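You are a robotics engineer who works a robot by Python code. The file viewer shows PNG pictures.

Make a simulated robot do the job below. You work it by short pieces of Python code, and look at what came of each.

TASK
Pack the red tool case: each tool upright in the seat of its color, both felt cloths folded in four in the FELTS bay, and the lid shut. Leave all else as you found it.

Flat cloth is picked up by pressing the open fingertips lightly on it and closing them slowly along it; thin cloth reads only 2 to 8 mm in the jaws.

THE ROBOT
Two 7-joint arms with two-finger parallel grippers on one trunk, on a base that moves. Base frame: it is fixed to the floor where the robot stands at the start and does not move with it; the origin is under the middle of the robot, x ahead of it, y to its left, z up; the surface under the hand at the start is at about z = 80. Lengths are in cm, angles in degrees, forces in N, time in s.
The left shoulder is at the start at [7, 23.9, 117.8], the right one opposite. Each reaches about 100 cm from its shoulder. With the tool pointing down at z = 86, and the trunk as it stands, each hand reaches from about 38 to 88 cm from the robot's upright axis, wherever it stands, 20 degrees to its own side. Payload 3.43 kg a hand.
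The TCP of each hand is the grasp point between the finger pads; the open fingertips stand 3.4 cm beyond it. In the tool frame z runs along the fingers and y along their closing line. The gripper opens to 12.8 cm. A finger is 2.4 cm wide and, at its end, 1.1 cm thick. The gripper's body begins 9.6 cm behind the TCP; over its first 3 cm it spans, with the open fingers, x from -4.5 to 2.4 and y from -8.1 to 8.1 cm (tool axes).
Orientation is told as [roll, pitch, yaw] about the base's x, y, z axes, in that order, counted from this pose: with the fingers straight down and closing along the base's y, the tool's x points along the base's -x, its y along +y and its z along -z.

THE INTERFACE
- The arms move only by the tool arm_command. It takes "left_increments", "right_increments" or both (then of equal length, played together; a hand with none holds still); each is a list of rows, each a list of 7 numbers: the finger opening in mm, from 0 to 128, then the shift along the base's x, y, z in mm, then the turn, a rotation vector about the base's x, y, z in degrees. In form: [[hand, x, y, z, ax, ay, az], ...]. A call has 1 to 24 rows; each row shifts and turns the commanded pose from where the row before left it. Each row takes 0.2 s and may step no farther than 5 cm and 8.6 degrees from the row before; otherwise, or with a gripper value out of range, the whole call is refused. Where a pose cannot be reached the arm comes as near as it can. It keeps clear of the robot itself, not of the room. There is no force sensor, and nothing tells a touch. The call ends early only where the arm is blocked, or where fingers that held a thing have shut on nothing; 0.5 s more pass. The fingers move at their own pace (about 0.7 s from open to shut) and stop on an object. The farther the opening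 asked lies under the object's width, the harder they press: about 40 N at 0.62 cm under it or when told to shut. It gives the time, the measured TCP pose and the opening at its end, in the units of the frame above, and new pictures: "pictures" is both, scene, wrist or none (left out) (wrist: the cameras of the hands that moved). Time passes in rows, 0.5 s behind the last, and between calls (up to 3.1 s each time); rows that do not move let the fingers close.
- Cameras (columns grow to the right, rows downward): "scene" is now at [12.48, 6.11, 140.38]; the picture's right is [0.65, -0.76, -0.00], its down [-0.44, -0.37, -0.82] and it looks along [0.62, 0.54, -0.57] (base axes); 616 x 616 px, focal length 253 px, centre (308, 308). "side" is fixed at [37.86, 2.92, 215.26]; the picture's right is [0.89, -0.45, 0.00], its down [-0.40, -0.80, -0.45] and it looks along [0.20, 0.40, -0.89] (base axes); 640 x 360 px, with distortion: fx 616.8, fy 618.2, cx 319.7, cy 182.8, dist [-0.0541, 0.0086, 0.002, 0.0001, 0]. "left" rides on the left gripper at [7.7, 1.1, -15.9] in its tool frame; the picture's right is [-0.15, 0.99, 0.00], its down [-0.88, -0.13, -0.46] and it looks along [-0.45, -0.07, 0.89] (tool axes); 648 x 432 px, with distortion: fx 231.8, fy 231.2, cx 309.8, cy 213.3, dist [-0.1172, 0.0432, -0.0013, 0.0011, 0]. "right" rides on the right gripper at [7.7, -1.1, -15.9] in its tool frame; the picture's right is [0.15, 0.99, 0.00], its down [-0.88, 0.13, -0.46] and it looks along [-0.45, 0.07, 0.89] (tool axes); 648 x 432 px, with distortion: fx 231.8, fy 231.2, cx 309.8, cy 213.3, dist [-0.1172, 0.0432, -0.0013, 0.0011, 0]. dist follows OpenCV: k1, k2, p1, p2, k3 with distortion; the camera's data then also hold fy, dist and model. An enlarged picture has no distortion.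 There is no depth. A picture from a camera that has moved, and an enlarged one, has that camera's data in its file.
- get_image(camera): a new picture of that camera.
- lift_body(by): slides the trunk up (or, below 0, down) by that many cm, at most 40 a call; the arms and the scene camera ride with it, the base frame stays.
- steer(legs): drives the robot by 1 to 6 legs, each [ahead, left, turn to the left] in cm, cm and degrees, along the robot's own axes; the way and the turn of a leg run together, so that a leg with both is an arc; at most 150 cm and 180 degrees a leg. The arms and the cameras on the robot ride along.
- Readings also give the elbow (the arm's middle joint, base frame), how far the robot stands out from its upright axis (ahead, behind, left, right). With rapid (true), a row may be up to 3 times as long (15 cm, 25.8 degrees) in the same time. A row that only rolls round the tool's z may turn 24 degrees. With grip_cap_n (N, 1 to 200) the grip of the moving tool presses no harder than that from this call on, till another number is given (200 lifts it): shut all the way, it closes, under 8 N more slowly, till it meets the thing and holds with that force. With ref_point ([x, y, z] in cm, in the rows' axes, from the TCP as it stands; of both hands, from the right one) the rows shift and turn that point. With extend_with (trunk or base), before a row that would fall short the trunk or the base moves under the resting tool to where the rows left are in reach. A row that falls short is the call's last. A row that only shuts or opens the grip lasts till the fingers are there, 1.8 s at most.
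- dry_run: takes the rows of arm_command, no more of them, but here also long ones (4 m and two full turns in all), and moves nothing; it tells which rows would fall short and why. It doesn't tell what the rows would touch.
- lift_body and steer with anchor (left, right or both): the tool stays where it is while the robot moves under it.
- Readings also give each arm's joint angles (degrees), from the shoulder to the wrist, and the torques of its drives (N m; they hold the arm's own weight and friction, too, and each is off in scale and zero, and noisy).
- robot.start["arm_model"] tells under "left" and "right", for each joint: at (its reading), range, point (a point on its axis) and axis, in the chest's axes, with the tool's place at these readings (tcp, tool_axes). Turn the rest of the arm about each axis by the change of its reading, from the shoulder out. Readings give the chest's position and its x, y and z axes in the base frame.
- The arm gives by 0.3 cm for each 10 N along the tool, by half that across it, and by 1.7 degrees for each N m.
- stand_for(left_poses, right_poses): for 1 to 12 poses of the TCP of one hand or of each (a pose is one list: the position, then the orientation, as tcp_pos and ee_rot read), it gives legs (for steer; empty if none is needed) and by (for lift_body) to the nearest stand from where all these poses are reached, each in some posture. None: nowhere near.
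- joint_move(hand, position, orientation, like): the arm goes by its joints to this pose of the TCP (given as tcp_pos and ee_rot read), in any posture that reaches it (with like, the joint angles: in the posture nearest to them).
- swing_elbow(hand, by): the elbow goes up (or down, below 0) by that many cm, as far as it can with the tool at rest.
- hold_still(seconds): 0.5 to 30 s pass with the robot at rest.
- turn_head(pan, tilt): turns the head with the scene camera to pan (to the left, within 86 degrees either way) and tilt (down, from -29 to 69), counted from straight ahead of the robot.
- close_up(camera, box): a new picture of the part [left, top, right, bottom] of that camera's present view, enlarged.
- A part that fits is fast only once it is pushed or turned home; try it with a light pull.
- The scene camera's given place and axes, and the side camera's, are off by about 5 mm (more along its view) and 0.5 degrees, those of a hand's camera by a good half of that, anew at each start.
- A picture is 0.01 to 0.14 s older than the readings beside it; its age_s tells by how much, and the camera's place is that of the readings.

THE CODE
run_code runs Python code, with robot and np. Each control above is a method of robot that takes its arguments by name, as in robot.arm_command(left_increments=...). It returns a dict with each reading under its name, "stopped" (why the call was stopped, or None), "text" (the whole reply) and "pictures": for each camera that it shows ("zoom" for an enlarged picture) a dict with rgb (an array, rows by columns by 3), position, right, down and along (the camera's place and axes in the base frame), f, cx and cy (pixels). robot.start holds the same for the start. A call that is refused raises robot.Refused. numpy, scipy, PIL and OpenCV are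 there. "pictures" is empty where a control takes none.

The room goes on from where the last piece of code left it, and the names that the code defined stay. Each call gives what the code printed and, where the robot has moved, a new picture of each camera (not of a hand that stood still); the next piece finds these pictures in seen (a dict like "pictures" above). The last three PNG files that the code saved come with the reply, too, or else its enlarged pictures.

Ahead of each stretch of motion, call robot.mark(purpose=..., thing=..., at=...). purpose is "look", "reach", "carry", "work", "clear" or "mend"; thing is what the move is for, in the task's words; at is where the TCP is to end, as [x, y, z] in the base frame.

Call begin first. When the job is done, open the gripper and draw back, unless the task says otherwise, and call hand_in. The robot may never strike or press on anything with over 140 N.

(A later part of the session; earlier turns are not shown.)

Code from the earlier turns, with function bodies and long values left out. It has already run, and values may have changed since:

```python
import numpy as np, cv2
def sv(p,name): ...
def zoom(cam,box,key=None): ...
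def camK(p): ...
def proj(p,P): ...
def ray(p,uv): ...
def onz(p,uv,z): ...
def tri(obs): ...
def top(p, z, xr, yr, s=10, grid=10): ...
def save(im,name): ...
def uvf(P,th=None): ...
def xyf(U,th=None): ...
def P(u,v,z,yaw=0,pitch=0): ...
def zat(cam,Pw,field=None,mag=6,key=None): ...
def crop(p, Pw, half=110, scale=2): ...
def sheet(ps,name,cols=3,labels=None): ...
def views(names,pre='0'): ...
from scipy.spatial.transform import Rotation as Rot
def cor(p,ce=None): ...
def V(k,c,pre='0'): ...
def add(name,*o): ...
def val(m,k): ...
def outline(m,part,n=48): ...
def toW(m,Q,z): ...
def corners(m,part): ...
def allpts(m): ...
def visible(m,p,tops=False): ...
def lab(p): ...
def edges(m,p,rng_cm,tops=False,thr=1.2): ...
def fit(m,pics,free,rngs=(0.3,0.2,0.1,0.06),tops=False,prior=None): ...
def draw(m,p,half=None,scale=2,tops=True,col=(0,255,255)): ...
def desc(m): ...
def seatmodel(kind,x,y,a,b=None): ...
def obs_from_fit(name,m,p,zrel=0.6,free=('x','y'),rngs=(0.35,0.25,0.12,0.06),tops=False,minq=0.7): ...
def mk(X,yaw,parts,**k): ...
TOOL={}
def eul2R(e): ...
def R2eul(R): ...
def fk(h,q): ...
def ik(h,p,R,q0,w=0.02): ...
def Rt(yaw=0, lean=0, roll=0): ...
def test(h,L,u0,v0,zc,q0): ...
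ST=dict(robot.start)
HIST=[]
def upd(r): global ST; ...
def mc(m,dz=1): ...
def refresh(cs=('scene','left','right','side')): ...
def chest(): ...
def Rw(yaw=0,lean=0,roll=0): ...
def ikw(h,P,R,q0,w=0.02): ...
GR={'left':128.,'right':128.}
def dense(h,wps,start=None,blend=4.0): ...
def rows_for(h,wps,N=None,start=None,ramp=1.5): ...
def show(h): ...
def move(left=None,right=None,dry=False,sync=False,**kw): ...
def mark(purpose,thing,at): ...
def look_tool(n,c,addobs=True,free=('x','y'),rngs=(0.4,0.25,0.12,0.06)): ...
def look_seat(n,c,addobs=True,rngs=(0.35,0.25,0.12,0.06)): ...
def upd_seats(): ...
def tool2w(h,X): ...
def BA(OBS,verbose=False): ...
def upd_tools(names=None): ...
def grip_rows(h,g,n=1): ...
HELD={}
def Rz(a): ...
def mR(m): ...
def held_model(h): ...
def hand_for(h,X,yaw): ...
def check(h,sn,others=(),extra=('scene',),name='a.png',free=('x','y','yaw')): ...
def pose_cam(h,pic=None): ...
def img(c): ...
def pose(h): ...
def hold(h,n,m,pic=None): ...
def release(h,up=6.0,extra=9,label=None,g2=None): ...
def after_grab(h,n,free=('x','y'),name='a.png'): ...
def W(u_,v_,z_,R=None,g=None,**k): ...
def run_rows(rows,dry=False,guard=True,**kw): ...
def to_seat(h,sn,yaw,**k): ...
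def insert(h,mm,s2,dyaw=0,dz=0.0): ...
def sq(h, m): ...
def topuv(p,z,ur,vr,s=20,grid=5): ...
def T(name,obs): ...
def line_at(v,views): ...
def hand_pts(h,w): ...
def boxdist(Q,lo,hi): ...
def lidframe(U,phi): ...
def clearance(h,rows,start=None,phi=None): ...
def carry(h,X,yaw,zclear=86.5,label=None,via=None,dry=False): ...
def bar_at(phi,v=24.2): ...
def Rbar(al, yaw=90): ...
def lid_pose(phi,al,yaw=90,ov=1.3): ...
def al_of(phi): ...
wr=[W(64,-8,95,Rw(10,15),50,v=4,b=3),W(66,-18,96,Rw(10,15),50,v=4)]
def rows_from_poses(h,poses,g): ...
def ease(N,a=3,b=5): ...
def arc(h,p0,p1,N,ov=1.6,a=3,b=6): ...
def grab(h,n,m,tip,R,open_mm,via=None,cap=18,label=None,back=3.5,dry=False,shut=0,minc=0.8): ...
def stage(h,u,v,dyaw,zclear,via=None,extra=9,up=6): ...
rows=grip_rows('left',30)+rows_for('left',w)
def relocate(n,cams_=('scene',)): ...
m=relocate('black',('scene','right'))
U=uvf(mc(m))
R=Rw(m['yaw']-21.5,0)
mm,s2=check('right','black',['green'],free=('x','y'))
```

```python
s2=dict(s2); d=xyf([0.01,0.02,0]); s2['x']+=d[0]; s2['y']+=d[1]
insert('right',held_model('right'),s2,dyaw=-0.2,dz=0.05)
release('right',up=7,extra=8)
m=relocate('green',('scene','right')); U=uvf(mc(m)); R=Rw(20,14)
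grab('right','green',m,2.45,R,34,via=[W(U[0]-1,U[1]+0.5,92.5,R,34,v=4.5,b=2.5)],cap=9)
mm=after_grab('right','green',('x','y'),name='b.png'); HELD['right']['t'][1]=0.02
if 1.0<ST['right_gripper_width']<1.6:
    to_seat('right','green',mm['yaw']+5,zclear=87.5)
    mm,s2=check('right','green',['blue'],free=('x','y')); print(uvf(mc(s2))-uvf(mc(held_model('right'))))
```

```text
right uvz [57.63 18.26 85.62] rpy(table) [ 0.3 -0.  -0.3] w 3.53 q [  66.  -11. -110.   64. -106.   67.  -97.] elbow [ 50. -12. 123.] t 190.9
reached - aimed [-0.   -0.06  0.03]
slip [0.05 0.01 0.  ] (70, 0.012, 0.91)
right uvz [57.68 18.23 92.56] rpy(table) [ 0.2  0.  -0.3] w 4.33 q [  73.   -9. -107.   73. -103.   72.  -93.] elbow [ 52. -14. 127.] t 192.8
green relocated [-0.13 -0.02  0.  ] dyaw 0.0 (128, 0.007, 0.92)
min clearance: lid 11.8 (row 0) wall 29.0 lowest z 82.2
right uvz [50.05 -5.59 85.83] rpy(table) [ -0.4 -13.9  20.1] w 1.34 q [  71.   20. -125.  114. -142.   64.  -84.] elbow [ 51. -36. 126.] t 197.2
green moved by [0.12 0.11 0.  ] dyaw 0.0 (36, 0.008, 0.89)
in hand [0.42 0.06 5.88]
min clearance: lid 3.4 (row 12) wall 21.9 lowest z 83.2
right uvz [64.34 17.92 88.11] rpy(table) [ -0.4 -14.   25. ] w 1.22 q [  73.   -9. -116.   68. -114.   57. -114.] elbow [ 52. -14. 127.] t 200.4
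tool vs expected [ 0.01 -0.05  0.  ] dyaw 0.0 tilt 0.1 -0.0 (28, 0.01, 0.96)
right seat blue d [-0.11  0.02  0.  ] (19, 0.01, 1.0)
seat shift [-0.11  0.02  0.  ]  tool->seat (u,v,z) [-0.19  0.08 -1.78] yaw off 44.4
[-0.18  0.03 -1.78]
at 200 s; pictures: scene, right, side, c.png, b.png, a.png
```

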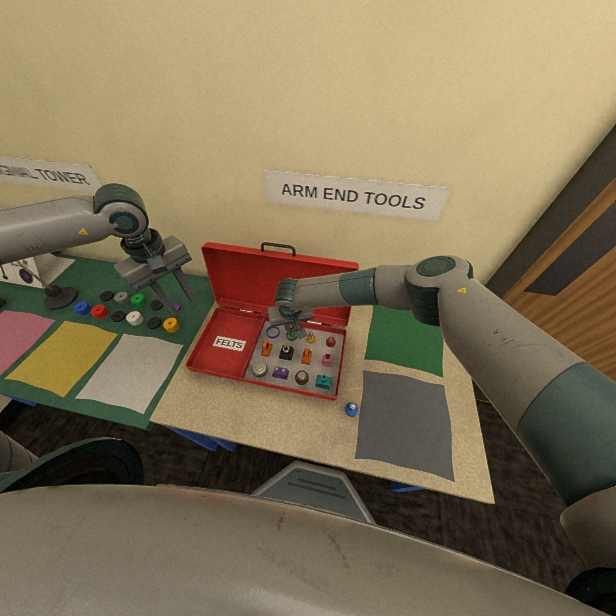

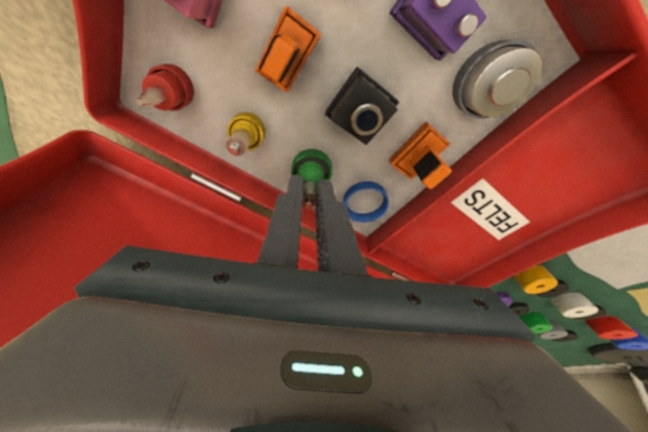

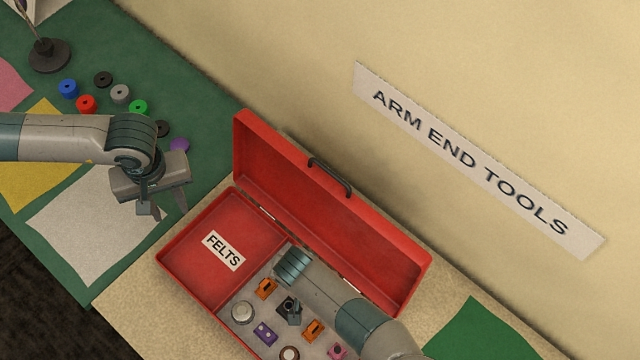

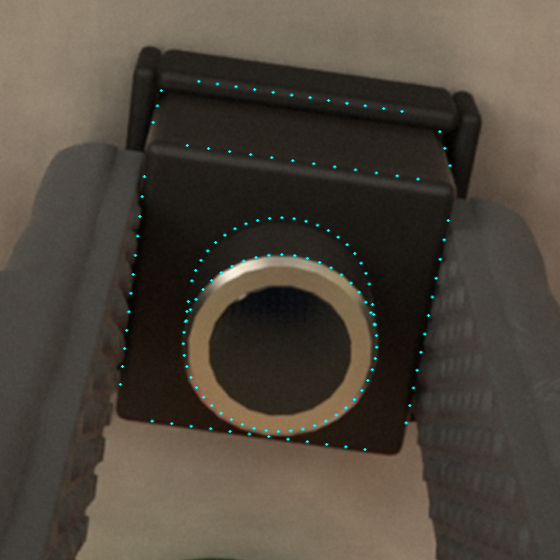

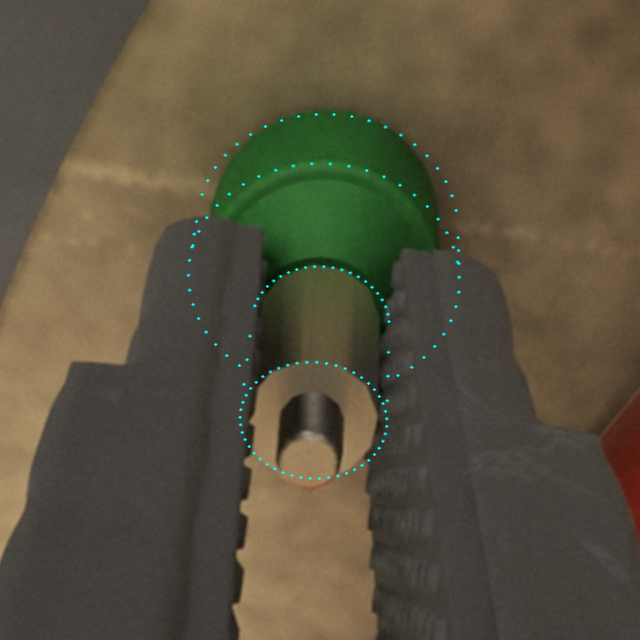

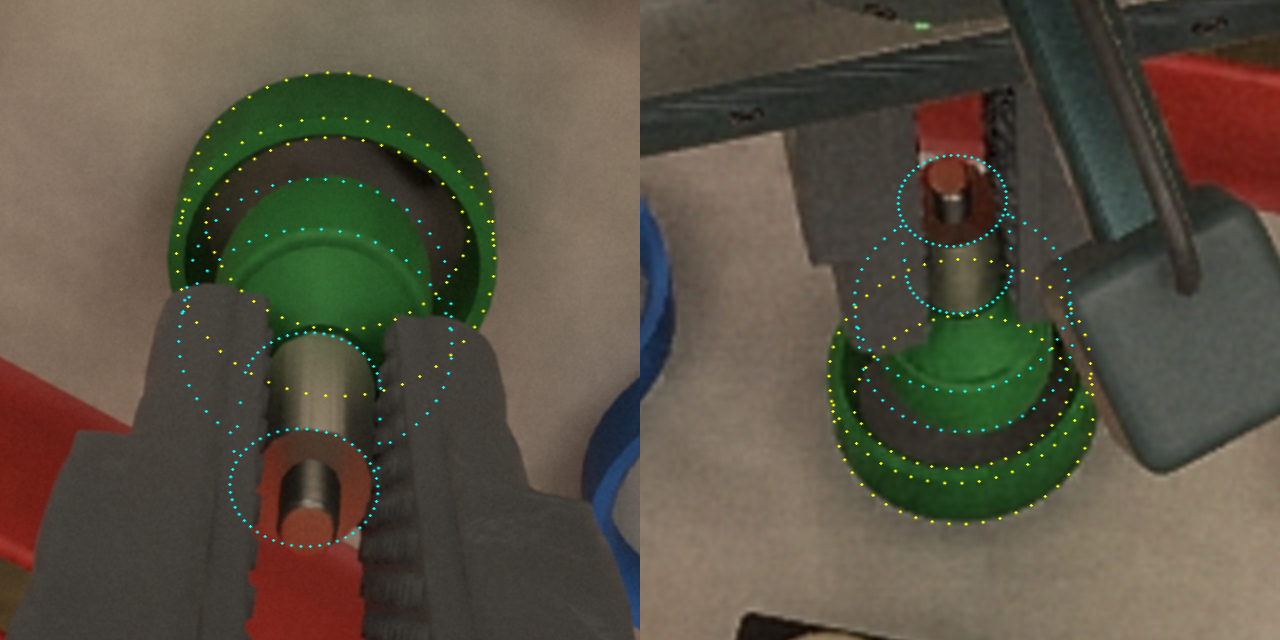

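```python
insert('right',held_model('right'),s2,dz=0.08)
release('right',up=6.5,extra=12)
m=relocate('blue',('scene',)); U=uvf(mc(m)); R=Rw(20,18)
grab('right','blue',m,2.5,R,34,via=[W(U[0]-0.5,U[1]+0.5,92.5,R,34,v=4.5,b=2.5)],cap=8)
mm=after_grab('right','blue',('x','y'),name='b.png'); HELD['right']['t'][1]=0.02
if 1.0<ST['right_gripper_width']<1.6:
    to_seat('right','blue',mm['yaw']+10,zclear=87.7)
    mm,s2=check('right','blue',['green'],free=('x','y')); print(uvf(mc(s2))-uvf(mc(held_model('right'))))
```

```text
right uvz [64.2  18.01 86.42] rpy(table) [ -0.4 -14.2  25. ] w 1.22 q [  71.  -10. -117.   66. -114.   55. -114.] elbow [ 52. -13. 126.] t 201.9
reached - aimed [0.03 0.06 0.02]
slip [ 0.01 -0.06  0.  ] (24, 0.008, 1.0)
right uvz [64.19 17.94 92.87] rpy(table) [ -0.4 -14.1  25. ] w 2.42 q [  77.   -8. -114.   75. -112.   60. -111.] elbow [ 54. -15. 130.] t 203.8
blue relocated [-0.01 -0.04  0.  ] dyaw 0.0 (115, 0.006, 0.97)
min clearance: lid 5.3 (row 0) wall 23.1 lowest z 82.1
right uvz [42.91 -5.85 85.79] rpy(table) [ -0.  -18.1  20.3] w 1.45 q [  65.   21. -126.  124. -157.   75.  -75.] elbow [ 49. -37. 122.] t 208.5
blue moved by [0.17 0.04 0.  ] dyaw 0.0 (35, 0.01, 0.91)
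in hand [ 0.62 -0.03  5.87]
min clearance: lid 3.7 (row 14) wall 22.2 lowest z 83.1
right uvz [64.1  24.77 88.04] rpy(table) [ -0.  -17.8  30.1] w 1.26 q [  69.  -16. -113.   59. -117.   56. -120.] elbow [ 50.  -9. 125.] t 212.6
tool vs expected [ 0.05 -0.07  0.  ] dyaw 0.0 tilt -0.3 0.2 (31, 0.01, 0.94)
right seat green d [-0.17 -0.02  0.  ] (28, 0.01, 0.89)
seat shift [-0.17 -0.02  0.  ]  tool->seat (u,v,z) [-0.16  0.1  -1.73] yaw off 31.6
[-0.11  0.03 -1.73]
at 213 s; pictures: scene, right, side, c.png, b.png, a.png
```

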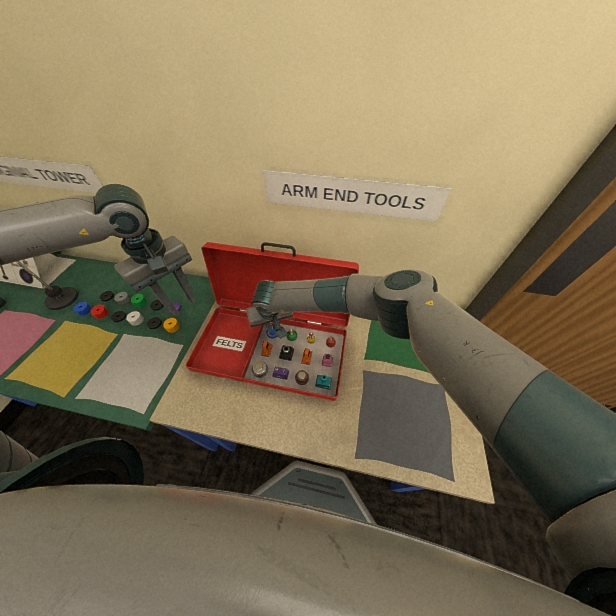

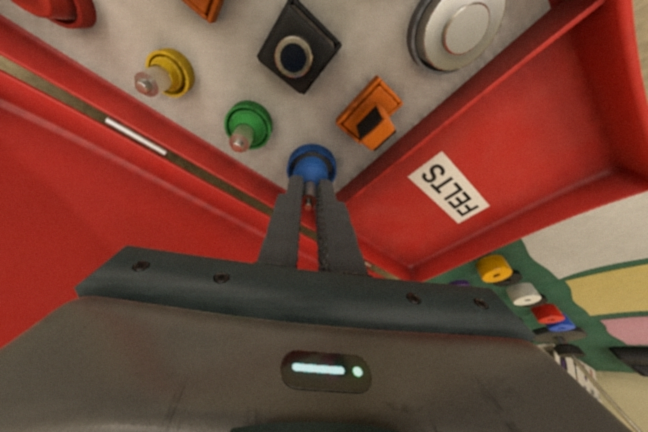

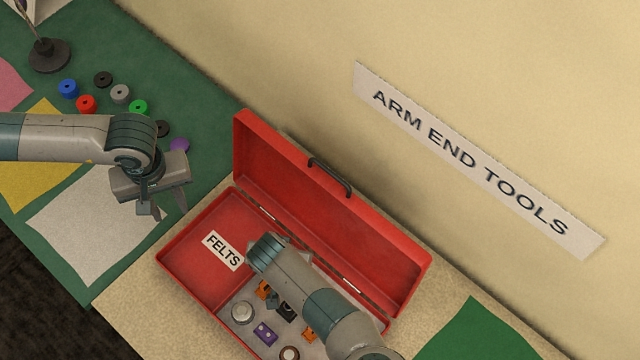

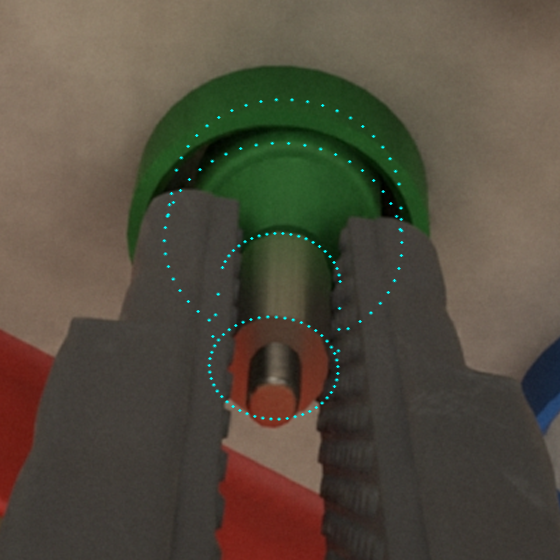

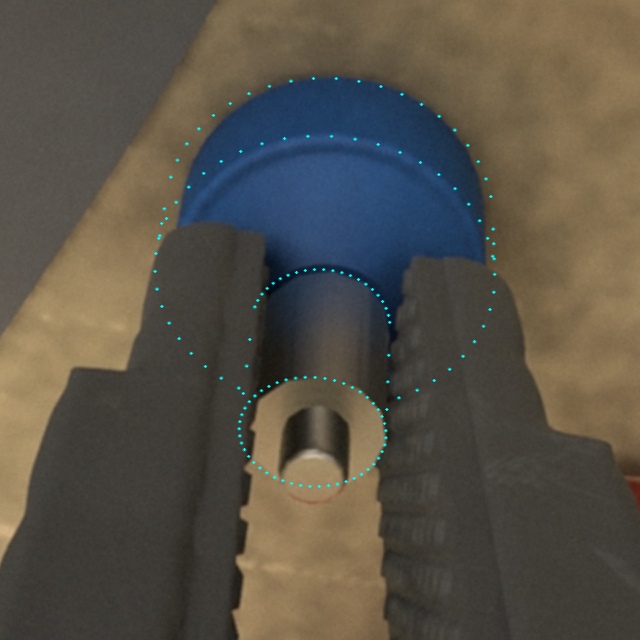

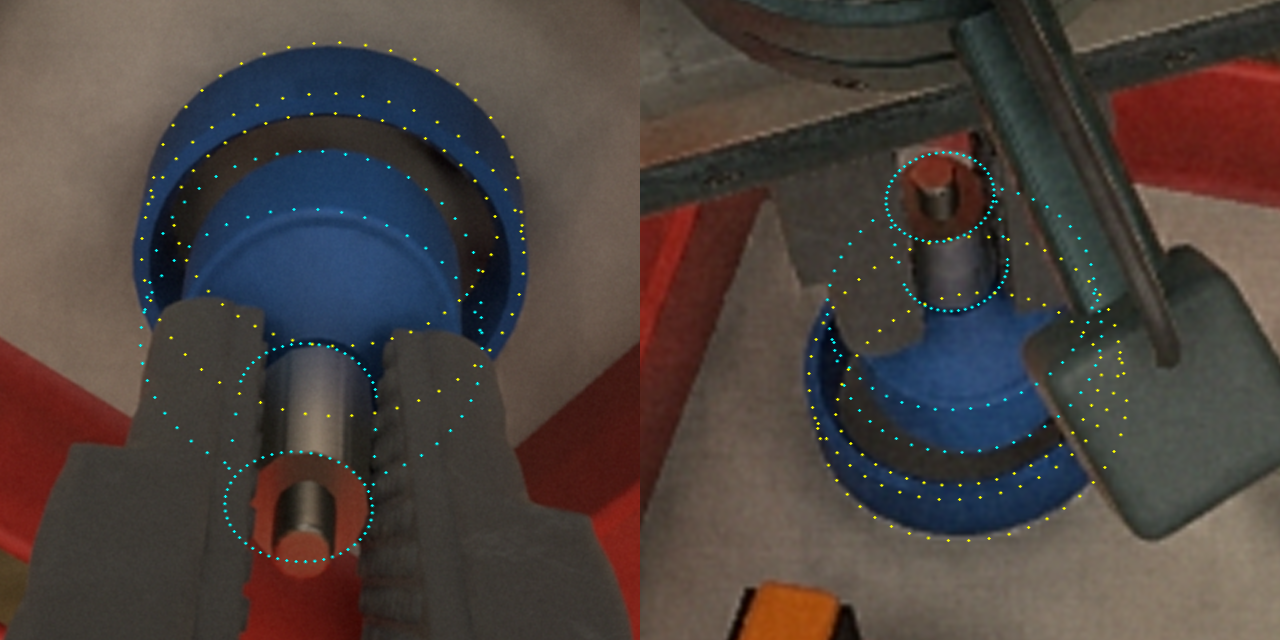

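```python
s2=dict(s2); d=xyf([0.035,-0.01,0]); s2['x']+=d[0]; s2['y']+=d[1]
try:
    insert('right',held_model('right'),s2,dz=0.08)
    ok=True
except RuntimeError as e: print(e); ok=False
if ok: release('right',up=7,extra=12)
```

```text
right uvz [64.07 24.82 86.44] rpy(table) [  0.  -18.   30.1] w 1.26 q [  67.  -17. -114.   57. -118.   54. -121.] elbow [ 49.  -8. 124.] t 214.3
reached - aimed [0.04 0.04 0.06]
slip [0.01 0.01 0.  ] (20, 0.009, 0.85)
right uvz [64.1  24.79 93.44] rpy(table) [ -0.  -17.9  30.1] w 2.46 q [  74.  -14. -111.   67. -116.   60. -117.] elbow [ 52. -10. 129.] t 216.3
at 216 s; pictures: scene, right, side, c.png
```

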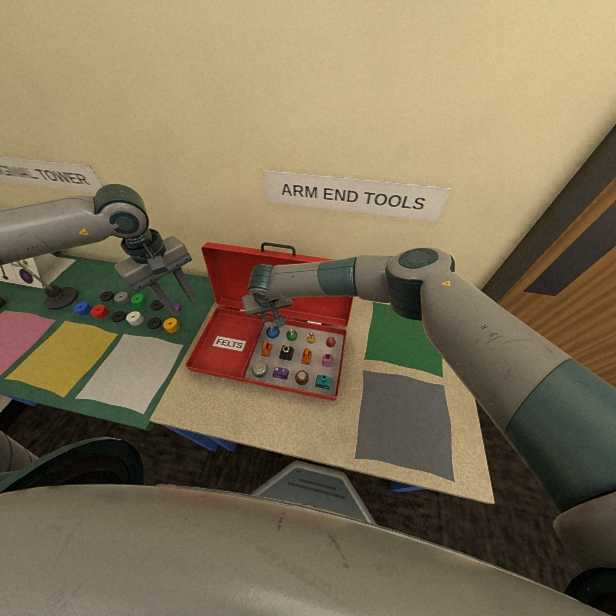

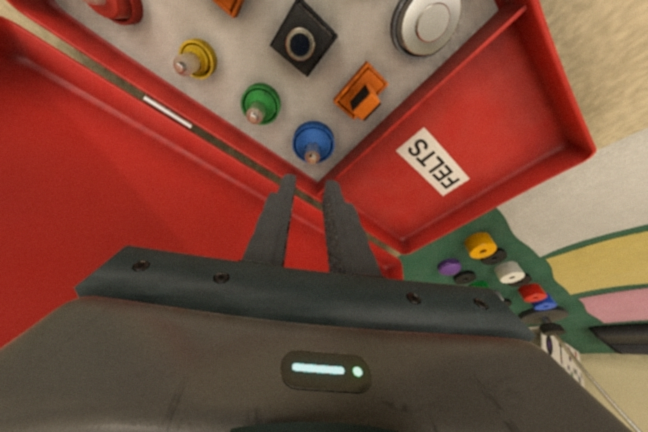

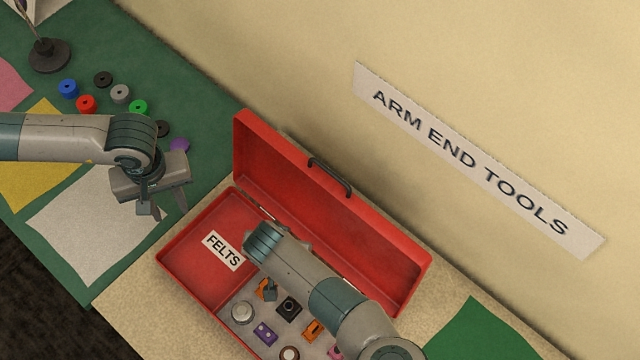

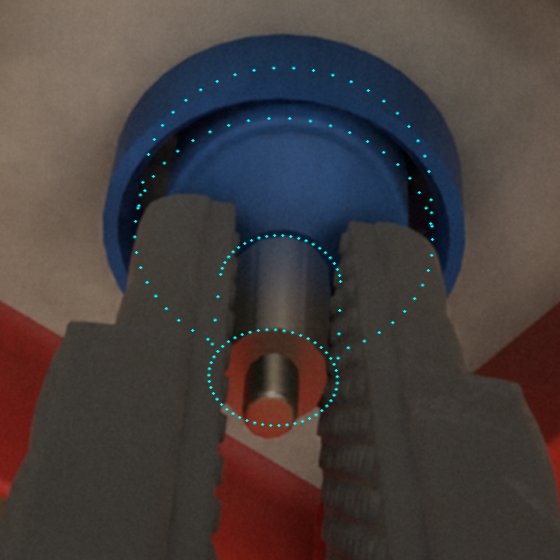

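```python
def tipW(u,v,z,R,g=None,**k): return dict(p=xyf([u,v,z])-R[:,2]*3.4,R=R,g=g,**k)
RL=Rw(90,-3); RR_=Rw(-90,-3)
wl=[tipW(48,12,100,Rw(80,-2),45,v=4.5,b=8),tipW(44.8,-9.8,86,RL,45,v=4.5,b=3),tipW(44.8,-9.8,81.5,RL,45,v=2.5)]
wr=[tipW(52,-15,92,Rw(-40,6),45,v=4.8,b=8),tipW(44.7,-32.3,86,RR_,45,v=4.5,b=3),tipW(44.7,-32.3,81.5,RR_,45,v=2.5)]
def both_rows(wl,wr):
    N=max(len(rows_for('left',wl)),len(rows_for('right',wr))); return {'left':rows_for('left',wl,N),'right':rows_for('right',wr,N)}
def track(h,rows):
    p,R=pose(h); p=p.copy(); out=[]
    for r in rows:
        p=p+np.array(r[1:4])/10; R=Rot.from_rotvec(np.radians(r[4:7])).as_matrix()@R; out.append((p,R))
    return out
from scipy.spatial import cKDTree
def hands_gap(rows):
    a=track('left',rows['left']);b=track('right',rows['right']); g=[]
    for (p,R),(q,S) in zip(a,b): g.append(cKDTree(hand_pts('left',4)@R.T+p).query(hand_pts('right',4)@S.T+q)[0].min())
    print('gap between hands',np.round(g,1))
rows=both_rows(wl,wr); hands_gap(rows); clearance('left',rows['left']); clearance('right',rows['right']); run_rows(rows,dry=True)
```

```text
Traceback (most recent call last):
  File "code70", line 4, in <module>
    wl=[tipW(48,12,100,Rw(80,-2),45,v=4.5,b=8),tipW(44.8,-9.8,86,RL,45,v=4.5,b=3),tipW(44.8,-9.8,81.5,RL,45,v=2.5)]
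        ~~~~^^^^^^^^^^^^^^^^^^^^^^^^^^^^^^^^^^
TypeError: tipW() got multiple values for argument 'v'
at 216 s; pictures: none, as the robot has not moved
```

```python
def tipW(u_,v_,z_,R,g=None,**k): return dict(p=xyf([u_,v_,z_])-R[:,2]*3.4,R=R,g=g,**k)
RL=Rw(90,-3); RR_=Rw(-90,-3)
wl=[tipW(48,12,100,Rw(80,-2),45,v=4.5,b=8),tipW(44.8,-9.8,86,RL,45,v=4.5,b=3),tipW(44.8,-9.8,81.5,RL,45,v=2.5)]
wr=[tipW(52,-15,92,Rw(-40,6),45,v=4.8,b=8),tipW(44.7,-32.3,86,RR_,45,v=4.5,b=3),tipW(44.7,-32.3,81.5,RR_,45,v=2.5)]
def both_rows(wl,wr):
    N=max(len(rows_for('left',wl)),len(rows_for('right',wr))); return {'left':rows_for('left',wl,N),'right':rows_for('right',wr,N)}
def track(h,rows):
    p,R=pose(h); p=p.copy(); out=[]
    for r in rows:
        p=p+np.array(r[1:4])/10; R=Rot.from_rotvec(np.radians(r[4:7])).as_matrix()@R; out.append((p,R))
    return out
from scipy.spatial import cKDTree
def hands_gap(rows):
    a=track('left',rows['left']);b=track('right',rows['right']); g=[]
    for (p,R),(q,S) in zip(a,b): g.append(cKDTree(hand_pts('left',4)@R.T+p).query(hand_pts('right',4)@S.T+q)[0].min())
    print('gap between hands',np.round(g,1))
rows=both_rows(wl,wr); hands_gap(rows); clearance('left',rows['left']); clearance('right',rows['right']); run_rows(rows,dry=True)
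for h,w in(('left',wl),('right',wr)):
    q,e,pts=ikw(h,w[-1]['p'],w[-1]['R'],ST[h+'_joint angles']); print(h,e,q.round(0),pts[3].round(0))
sheet([zat('scene',xyf([58,14,82]),mag=6)],'a.png')
```

```text
gap between hands [8.6 7.5 6.5 5.9 5.6 5.6 5.8 6.1 6.8 6.3 4.7 3.5 3.1 2.9 2.9 3.2 4.3 4.4
 4.3]
min clearance: lid 17.7 (row 5) wall 30.5 lowest z 81.4
min clearance: lid 5.0 (row 0) wall 22.8 lowest z 81.4
dry 19 rows: every row is in reach
left 0.0011036070327704 [  43.    5.  -88.   96. -137.   90.   -1.] [ 42.  25. 109.]
right 0.0018764978787350374 [  53.   61. -101.  116. -128.   59.  -23.] [ 31. -59. 126.]
at 216 s; pictures: scene, side, a.png
```

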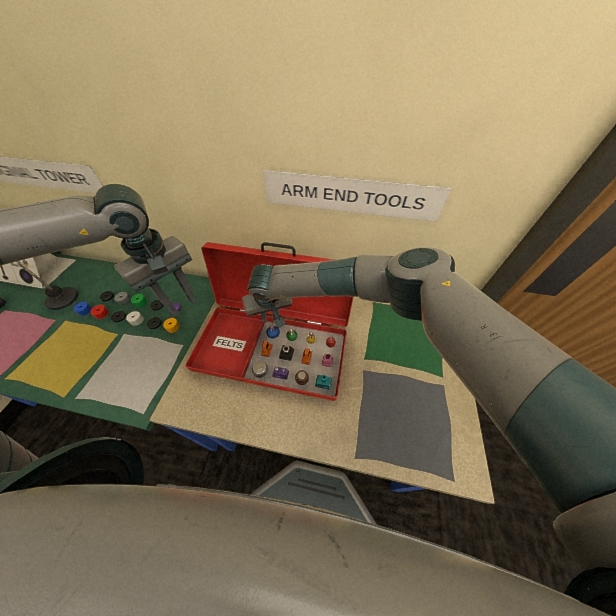

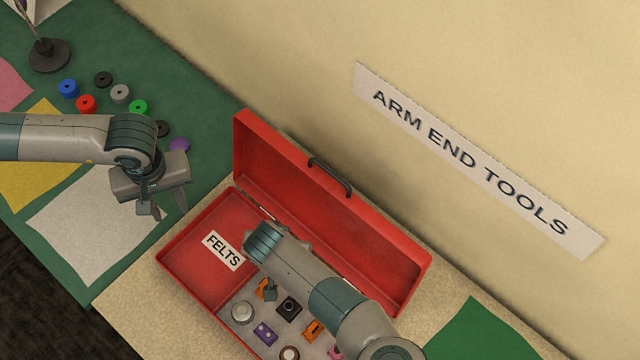

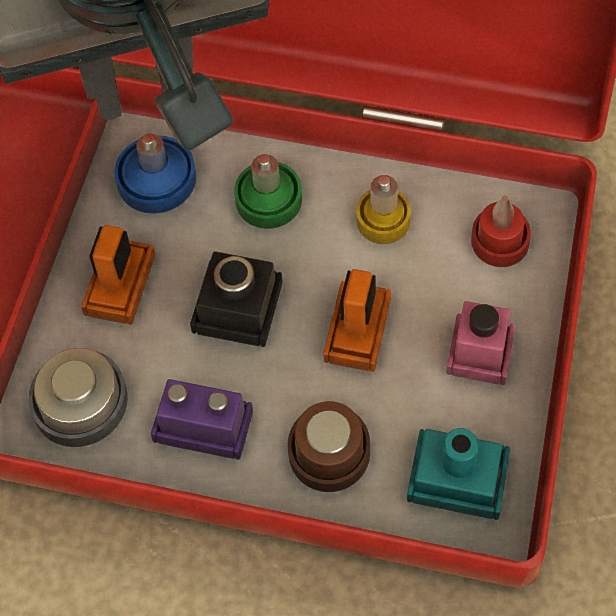

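```python
rl=grip_rows('left',GR['left'],3)+rows_for('left',wl); rr_=rows_for('right',wr)
N=max(len(rl),len(rr_)); rows={'left':rl+grip_rows('left',45,N-len(rl)),'right':rr_+grip_rows('right',45,N-len(rr_))}; hands_gap(rows)
mark('reach','grey felt cloth',wr[-1]['p']); run_rows(rows)
refresh()
sheet([zat('left',xyf([44.8,-11,80]),mag=2.5),zat('right',xyf([44.8,-31,80]),mag=2.5)],'a.png')
```

```text
gap between hands [ 9.7 11.7 14.4 16.  15.3 14.3 13.8 13.3 13.  12.5 10.2  8.1  6.5  5.5
  4.9  4.5  4.3  4.3  4.3]
left uvz [44.84 -9.66 84.92] rpy(table) [ 0.3  2.7 89.7] w 4.58 q [  50.    5.  -96.   97. -131.   84.    5.] elbow [ 45.  25. 113.] t 221.5
right uvz [ 44.68 -32.44  84.89] rpy(table) [  0.4   2.9 -90. ] w 4.49 q [  56.   60. -105.  117. -129.   58.  -20.] elbow [ 32. -59. 127.] t 221.5
at 222 s; pictures: scene, right, left, side, a.png
```

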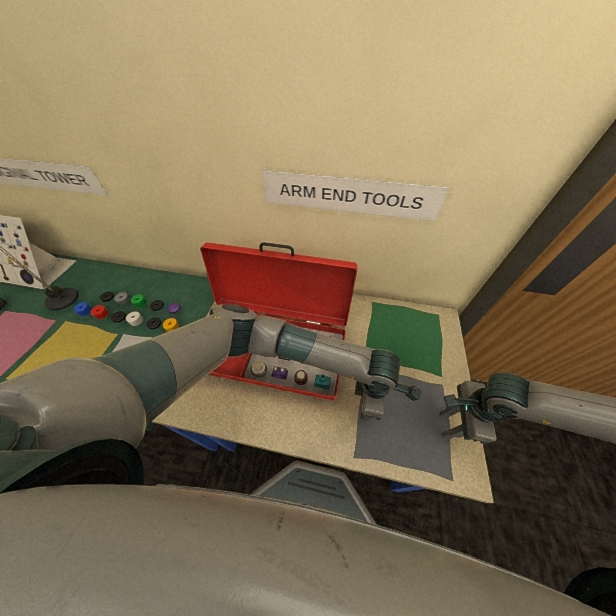

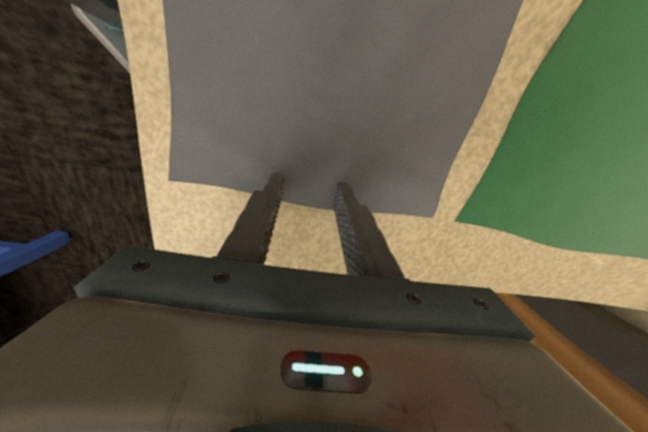

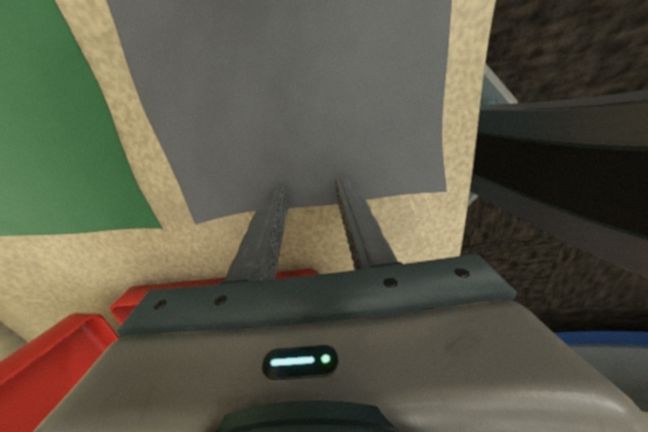

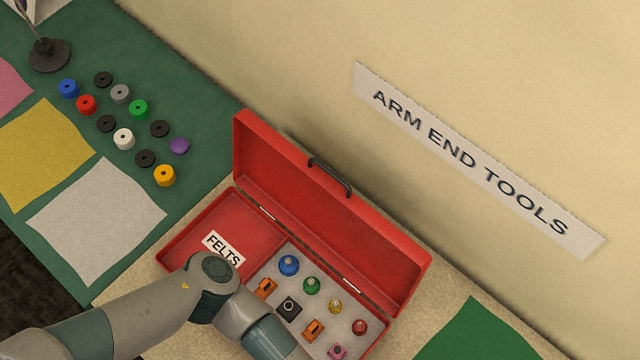

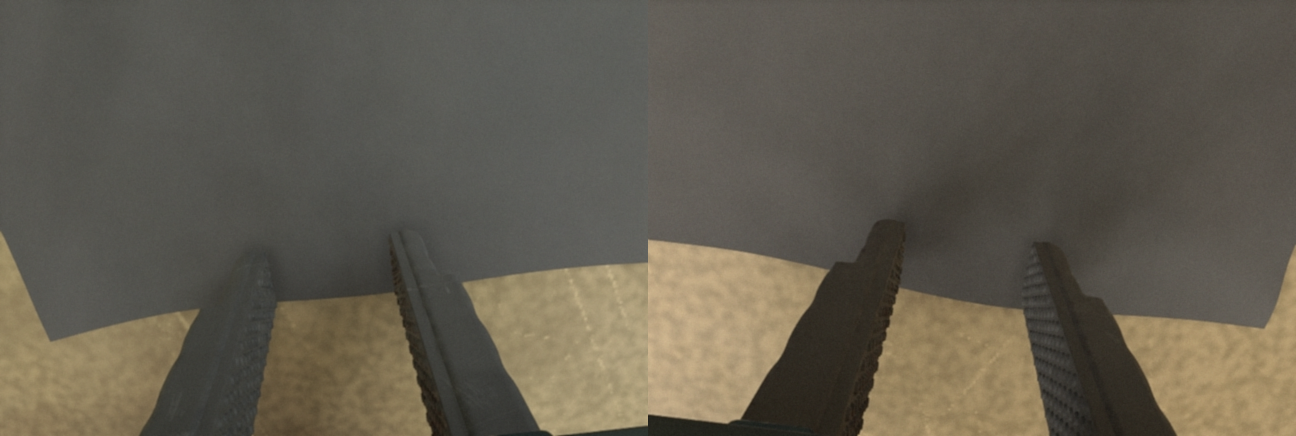

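```python
def tip(h):
    p,R=pose(h); return uvf(p+R[:,2]*3.4)
def press_rows(h,z):
    d=(z-tip(h)[2])*10; return [[GR[h],0,0,d*f,0,0,0] for f in(0.3,0.4,0.2,0.1)]
mark('reach','grey felt cloth',pose('right')[0]-[0,0,1.5])
run_rows({h:press_rows(h,79.98) for h in('left','right')})
print(tip('left'),tip('right')); print(ST['left_joint torques'],HIST[-2]['left_joint torques']); print(ST['right_joint torques'],HIST[-2]['right_joint torques'])
refresh()
sheet([zat('left',xyf([44.8,-10,80]),mag=4),zat('right',xyf([44.8,-32,80]),mag=4)],'a.png')
```

```text
left uvz [44.88 -9.71 83.57] rpy(table) [ 0.1  2.7 90.1] w 4.47 q [  49.    5.  -97.   95. -132.   82.    5.] elbow [ 45.  25. 112.] t 223.0
right uvz [ 44.69 -32.43  83.63] rpy(table) [  0.3   2.8 -90. ] w 4.49 q [  55.   59. -106.  115. -130.   57.  -21.] elbow [ 32. -59. 126.] t 223.0
[44.87 -9.88 80.17] [ 44.7  -32.27  80.23]
[14.04, -4.43, 5.72, 3.7, -0.12, -0.09, -0.03] [16.11, -5.05, 6.85, 3.92, 0.01, -0.17, -0.05]
[16.16, 7.24, 5.56, 1.95, 0.0, 0.03, -0.23] [17.01, 8.04, 6.83, 3.47, -0.1, -0.04, -0.04]
at 223 s; pictures: scene, right, left, side, a.png
```

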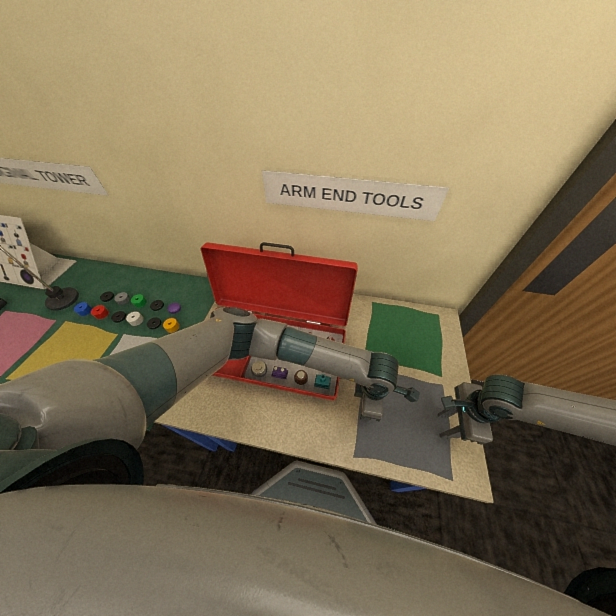

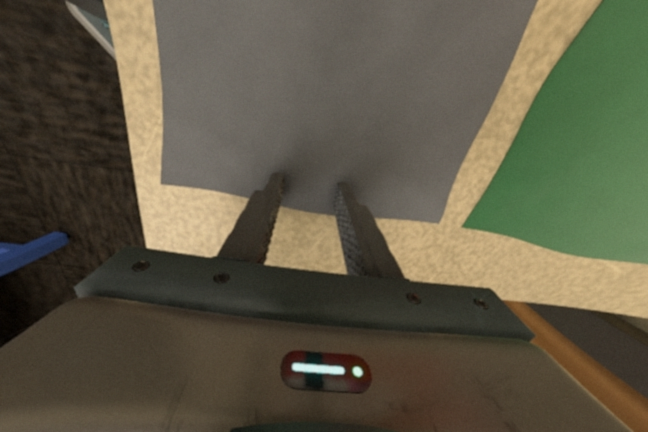

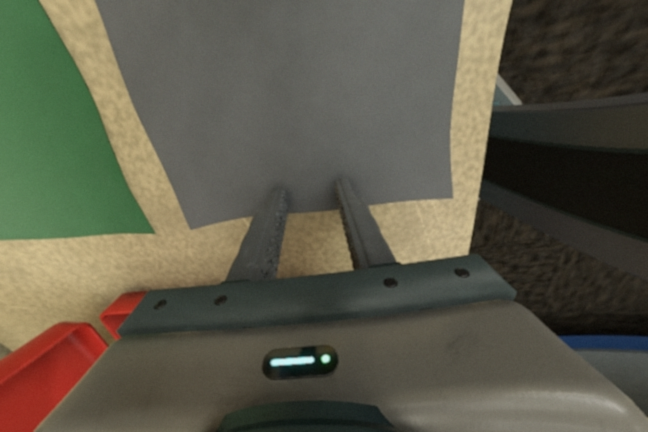

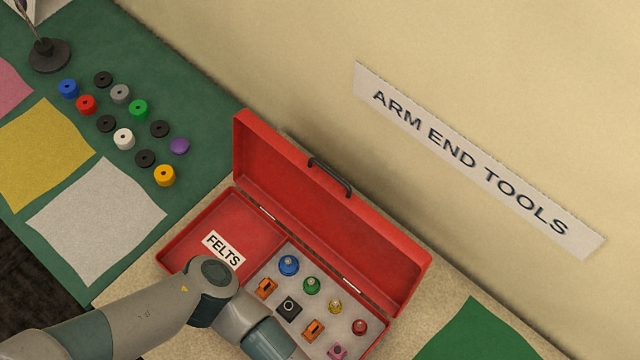

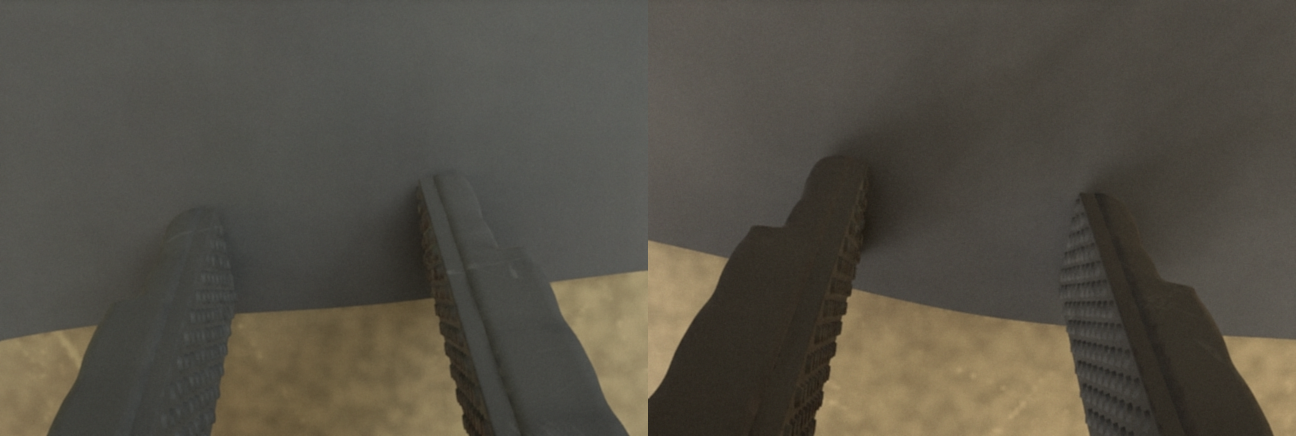

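```python
def close_rows(g0,step=5):
    gs=list(np.arange(g0-step,11,-step))+[6,0,0]
    return [[float(g),0,0,0,0,0,0] for g in gs]
mark('work','grey felt cloth',pose('right')[0])
try: run_rows({h:close_rows(45) for h in('left','right')},grip_cap_n=40)
except RuntimeError as e: print(e)
print(tip('left'),tip('right'))
refresh()
sheet([zat('left',xyf([44.8,-10,80.5]),mag=4),zat('right',xyf([44.8,-32,80.5]),mag=4),zat('scene',xyf([44.8,-21,80.5]),mag=4)],'a.png',2)
```

```text
left uvz [44.85 -9.71 83.57] rpy(table) [ 0.2  2.7 89.9] w 0.19 q [  49.    5.  -97.   95. -132.   82.    5.] elbow [ 45.  25. 112.] t 225.9
right uvz [ 44.66 -32.39  83.63] rpy(table) [  0.6   2.8 -90.1] w 0.19 q [  55.   60. -105.  115. -130.   57.  -20.] elbow [ 32. -59. 126.] t 225.9
[44.83 -9.87 80.18] [ 44.69 -32.22  80.24]
at 226 s; pictures: scene, right, left, side, a.png
```

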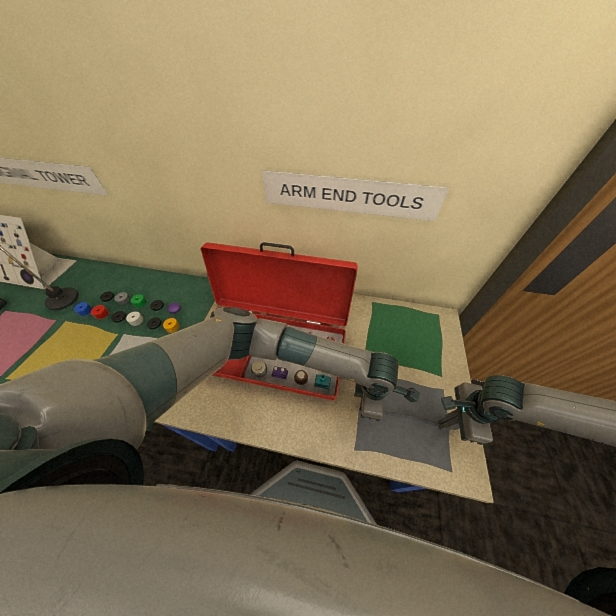

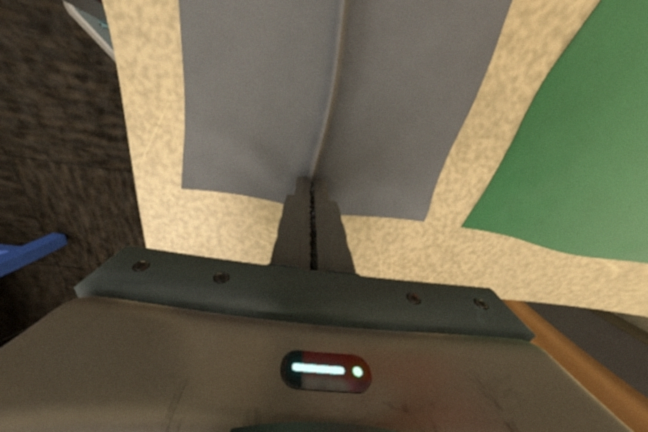

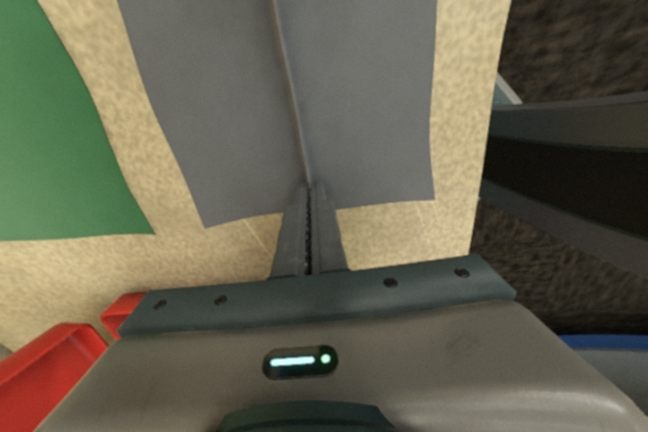

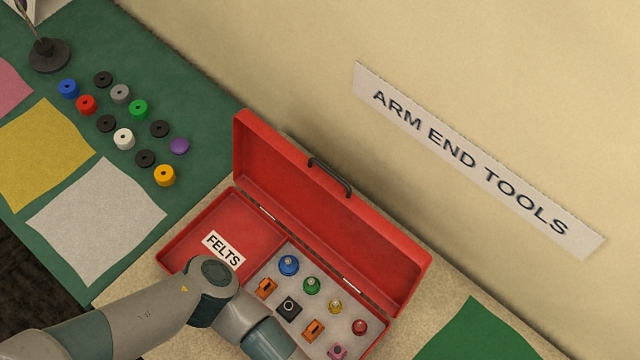

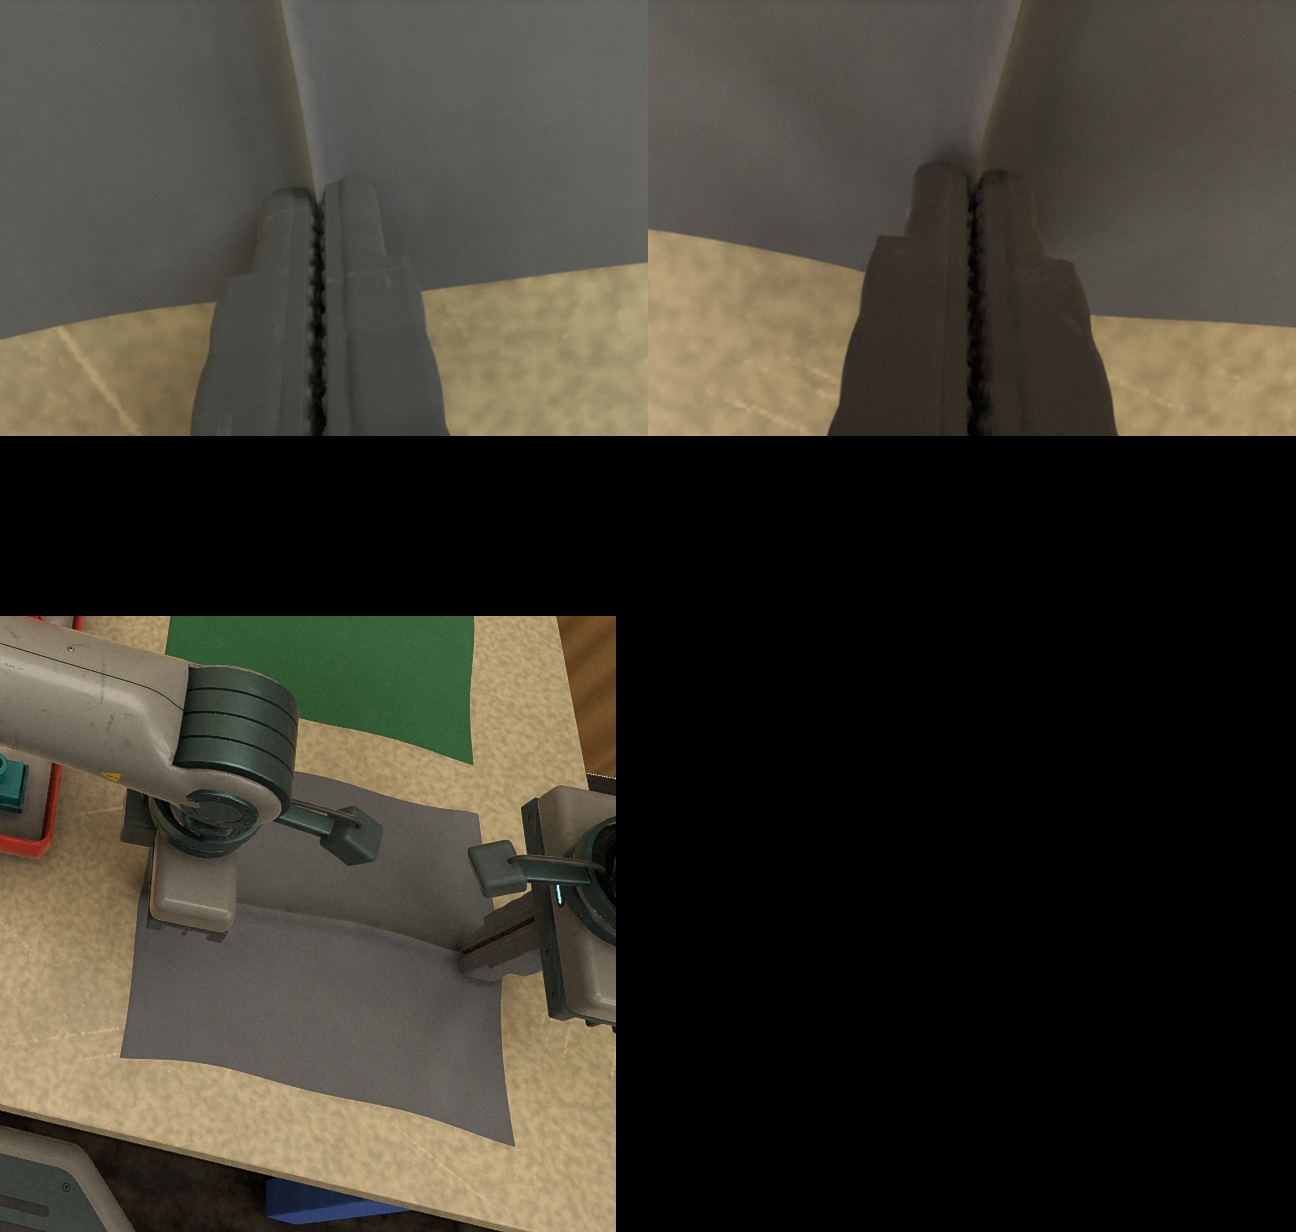

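```python
def roll_u(R,a): return Rz(21.5)@Rot.from_euler('y',a,degrees=True).as_matrix()@Rz(-21.5)@R   # a>0: wrist goes toward +u
def two(path,vl,vr,RL_,RR2,dry=False,v=3.0,b=3,**kw):
    wl=[tipW(u,vl,z,roll_u(RL_,a),v=v,b=b) for u,z,a in path]; wr=[tipW(u,vr,z,roll_u(RR2,a),v=v,b=b) for u,z,a in path]
    rows=both_rows(wl,wr)
    if dry: hands_gap(rows); clearance('left',rows['left']); clearance('right',rows['right'])
    return run_rows(rows,dry=dry,**kw)
VL,VR=tip('left')[1],tip('right')[1]
mark('work','grey felt cloth',xyf([39,VR,97.4]))
two([(44.8,88,0),(39,94,0)],VL,VR,RL,RR_,v=2.5)
refresh()
sheet([zat('left',xyf([40,-16,87]),mag=1.6),zat('right',xyf([40,-26,87]),mag=1.6),zat('scene',xyf([40,-21,87]),mag=3.5)],'a.png',2)
```

```text
left uvz [39.06 -9.61 97.19] rpy(table) [ 0.1  3.2 89.9] w 0.19 q [  54.    4.  -92.  117. -125.   99.   20.] elbow [ 48.  24. 116.] t 228.1
right uvz [ 39.08 -32.44  97.13] rpy(table) [ -0.3   3.4 -89.7] w 0.19 q [  64.   71. -103.  138. -124.   70.  -17.] elbow [ 27. -63. 133.] t 228.1
at 228 s; pictures: scene, right, left, side, a.png
```

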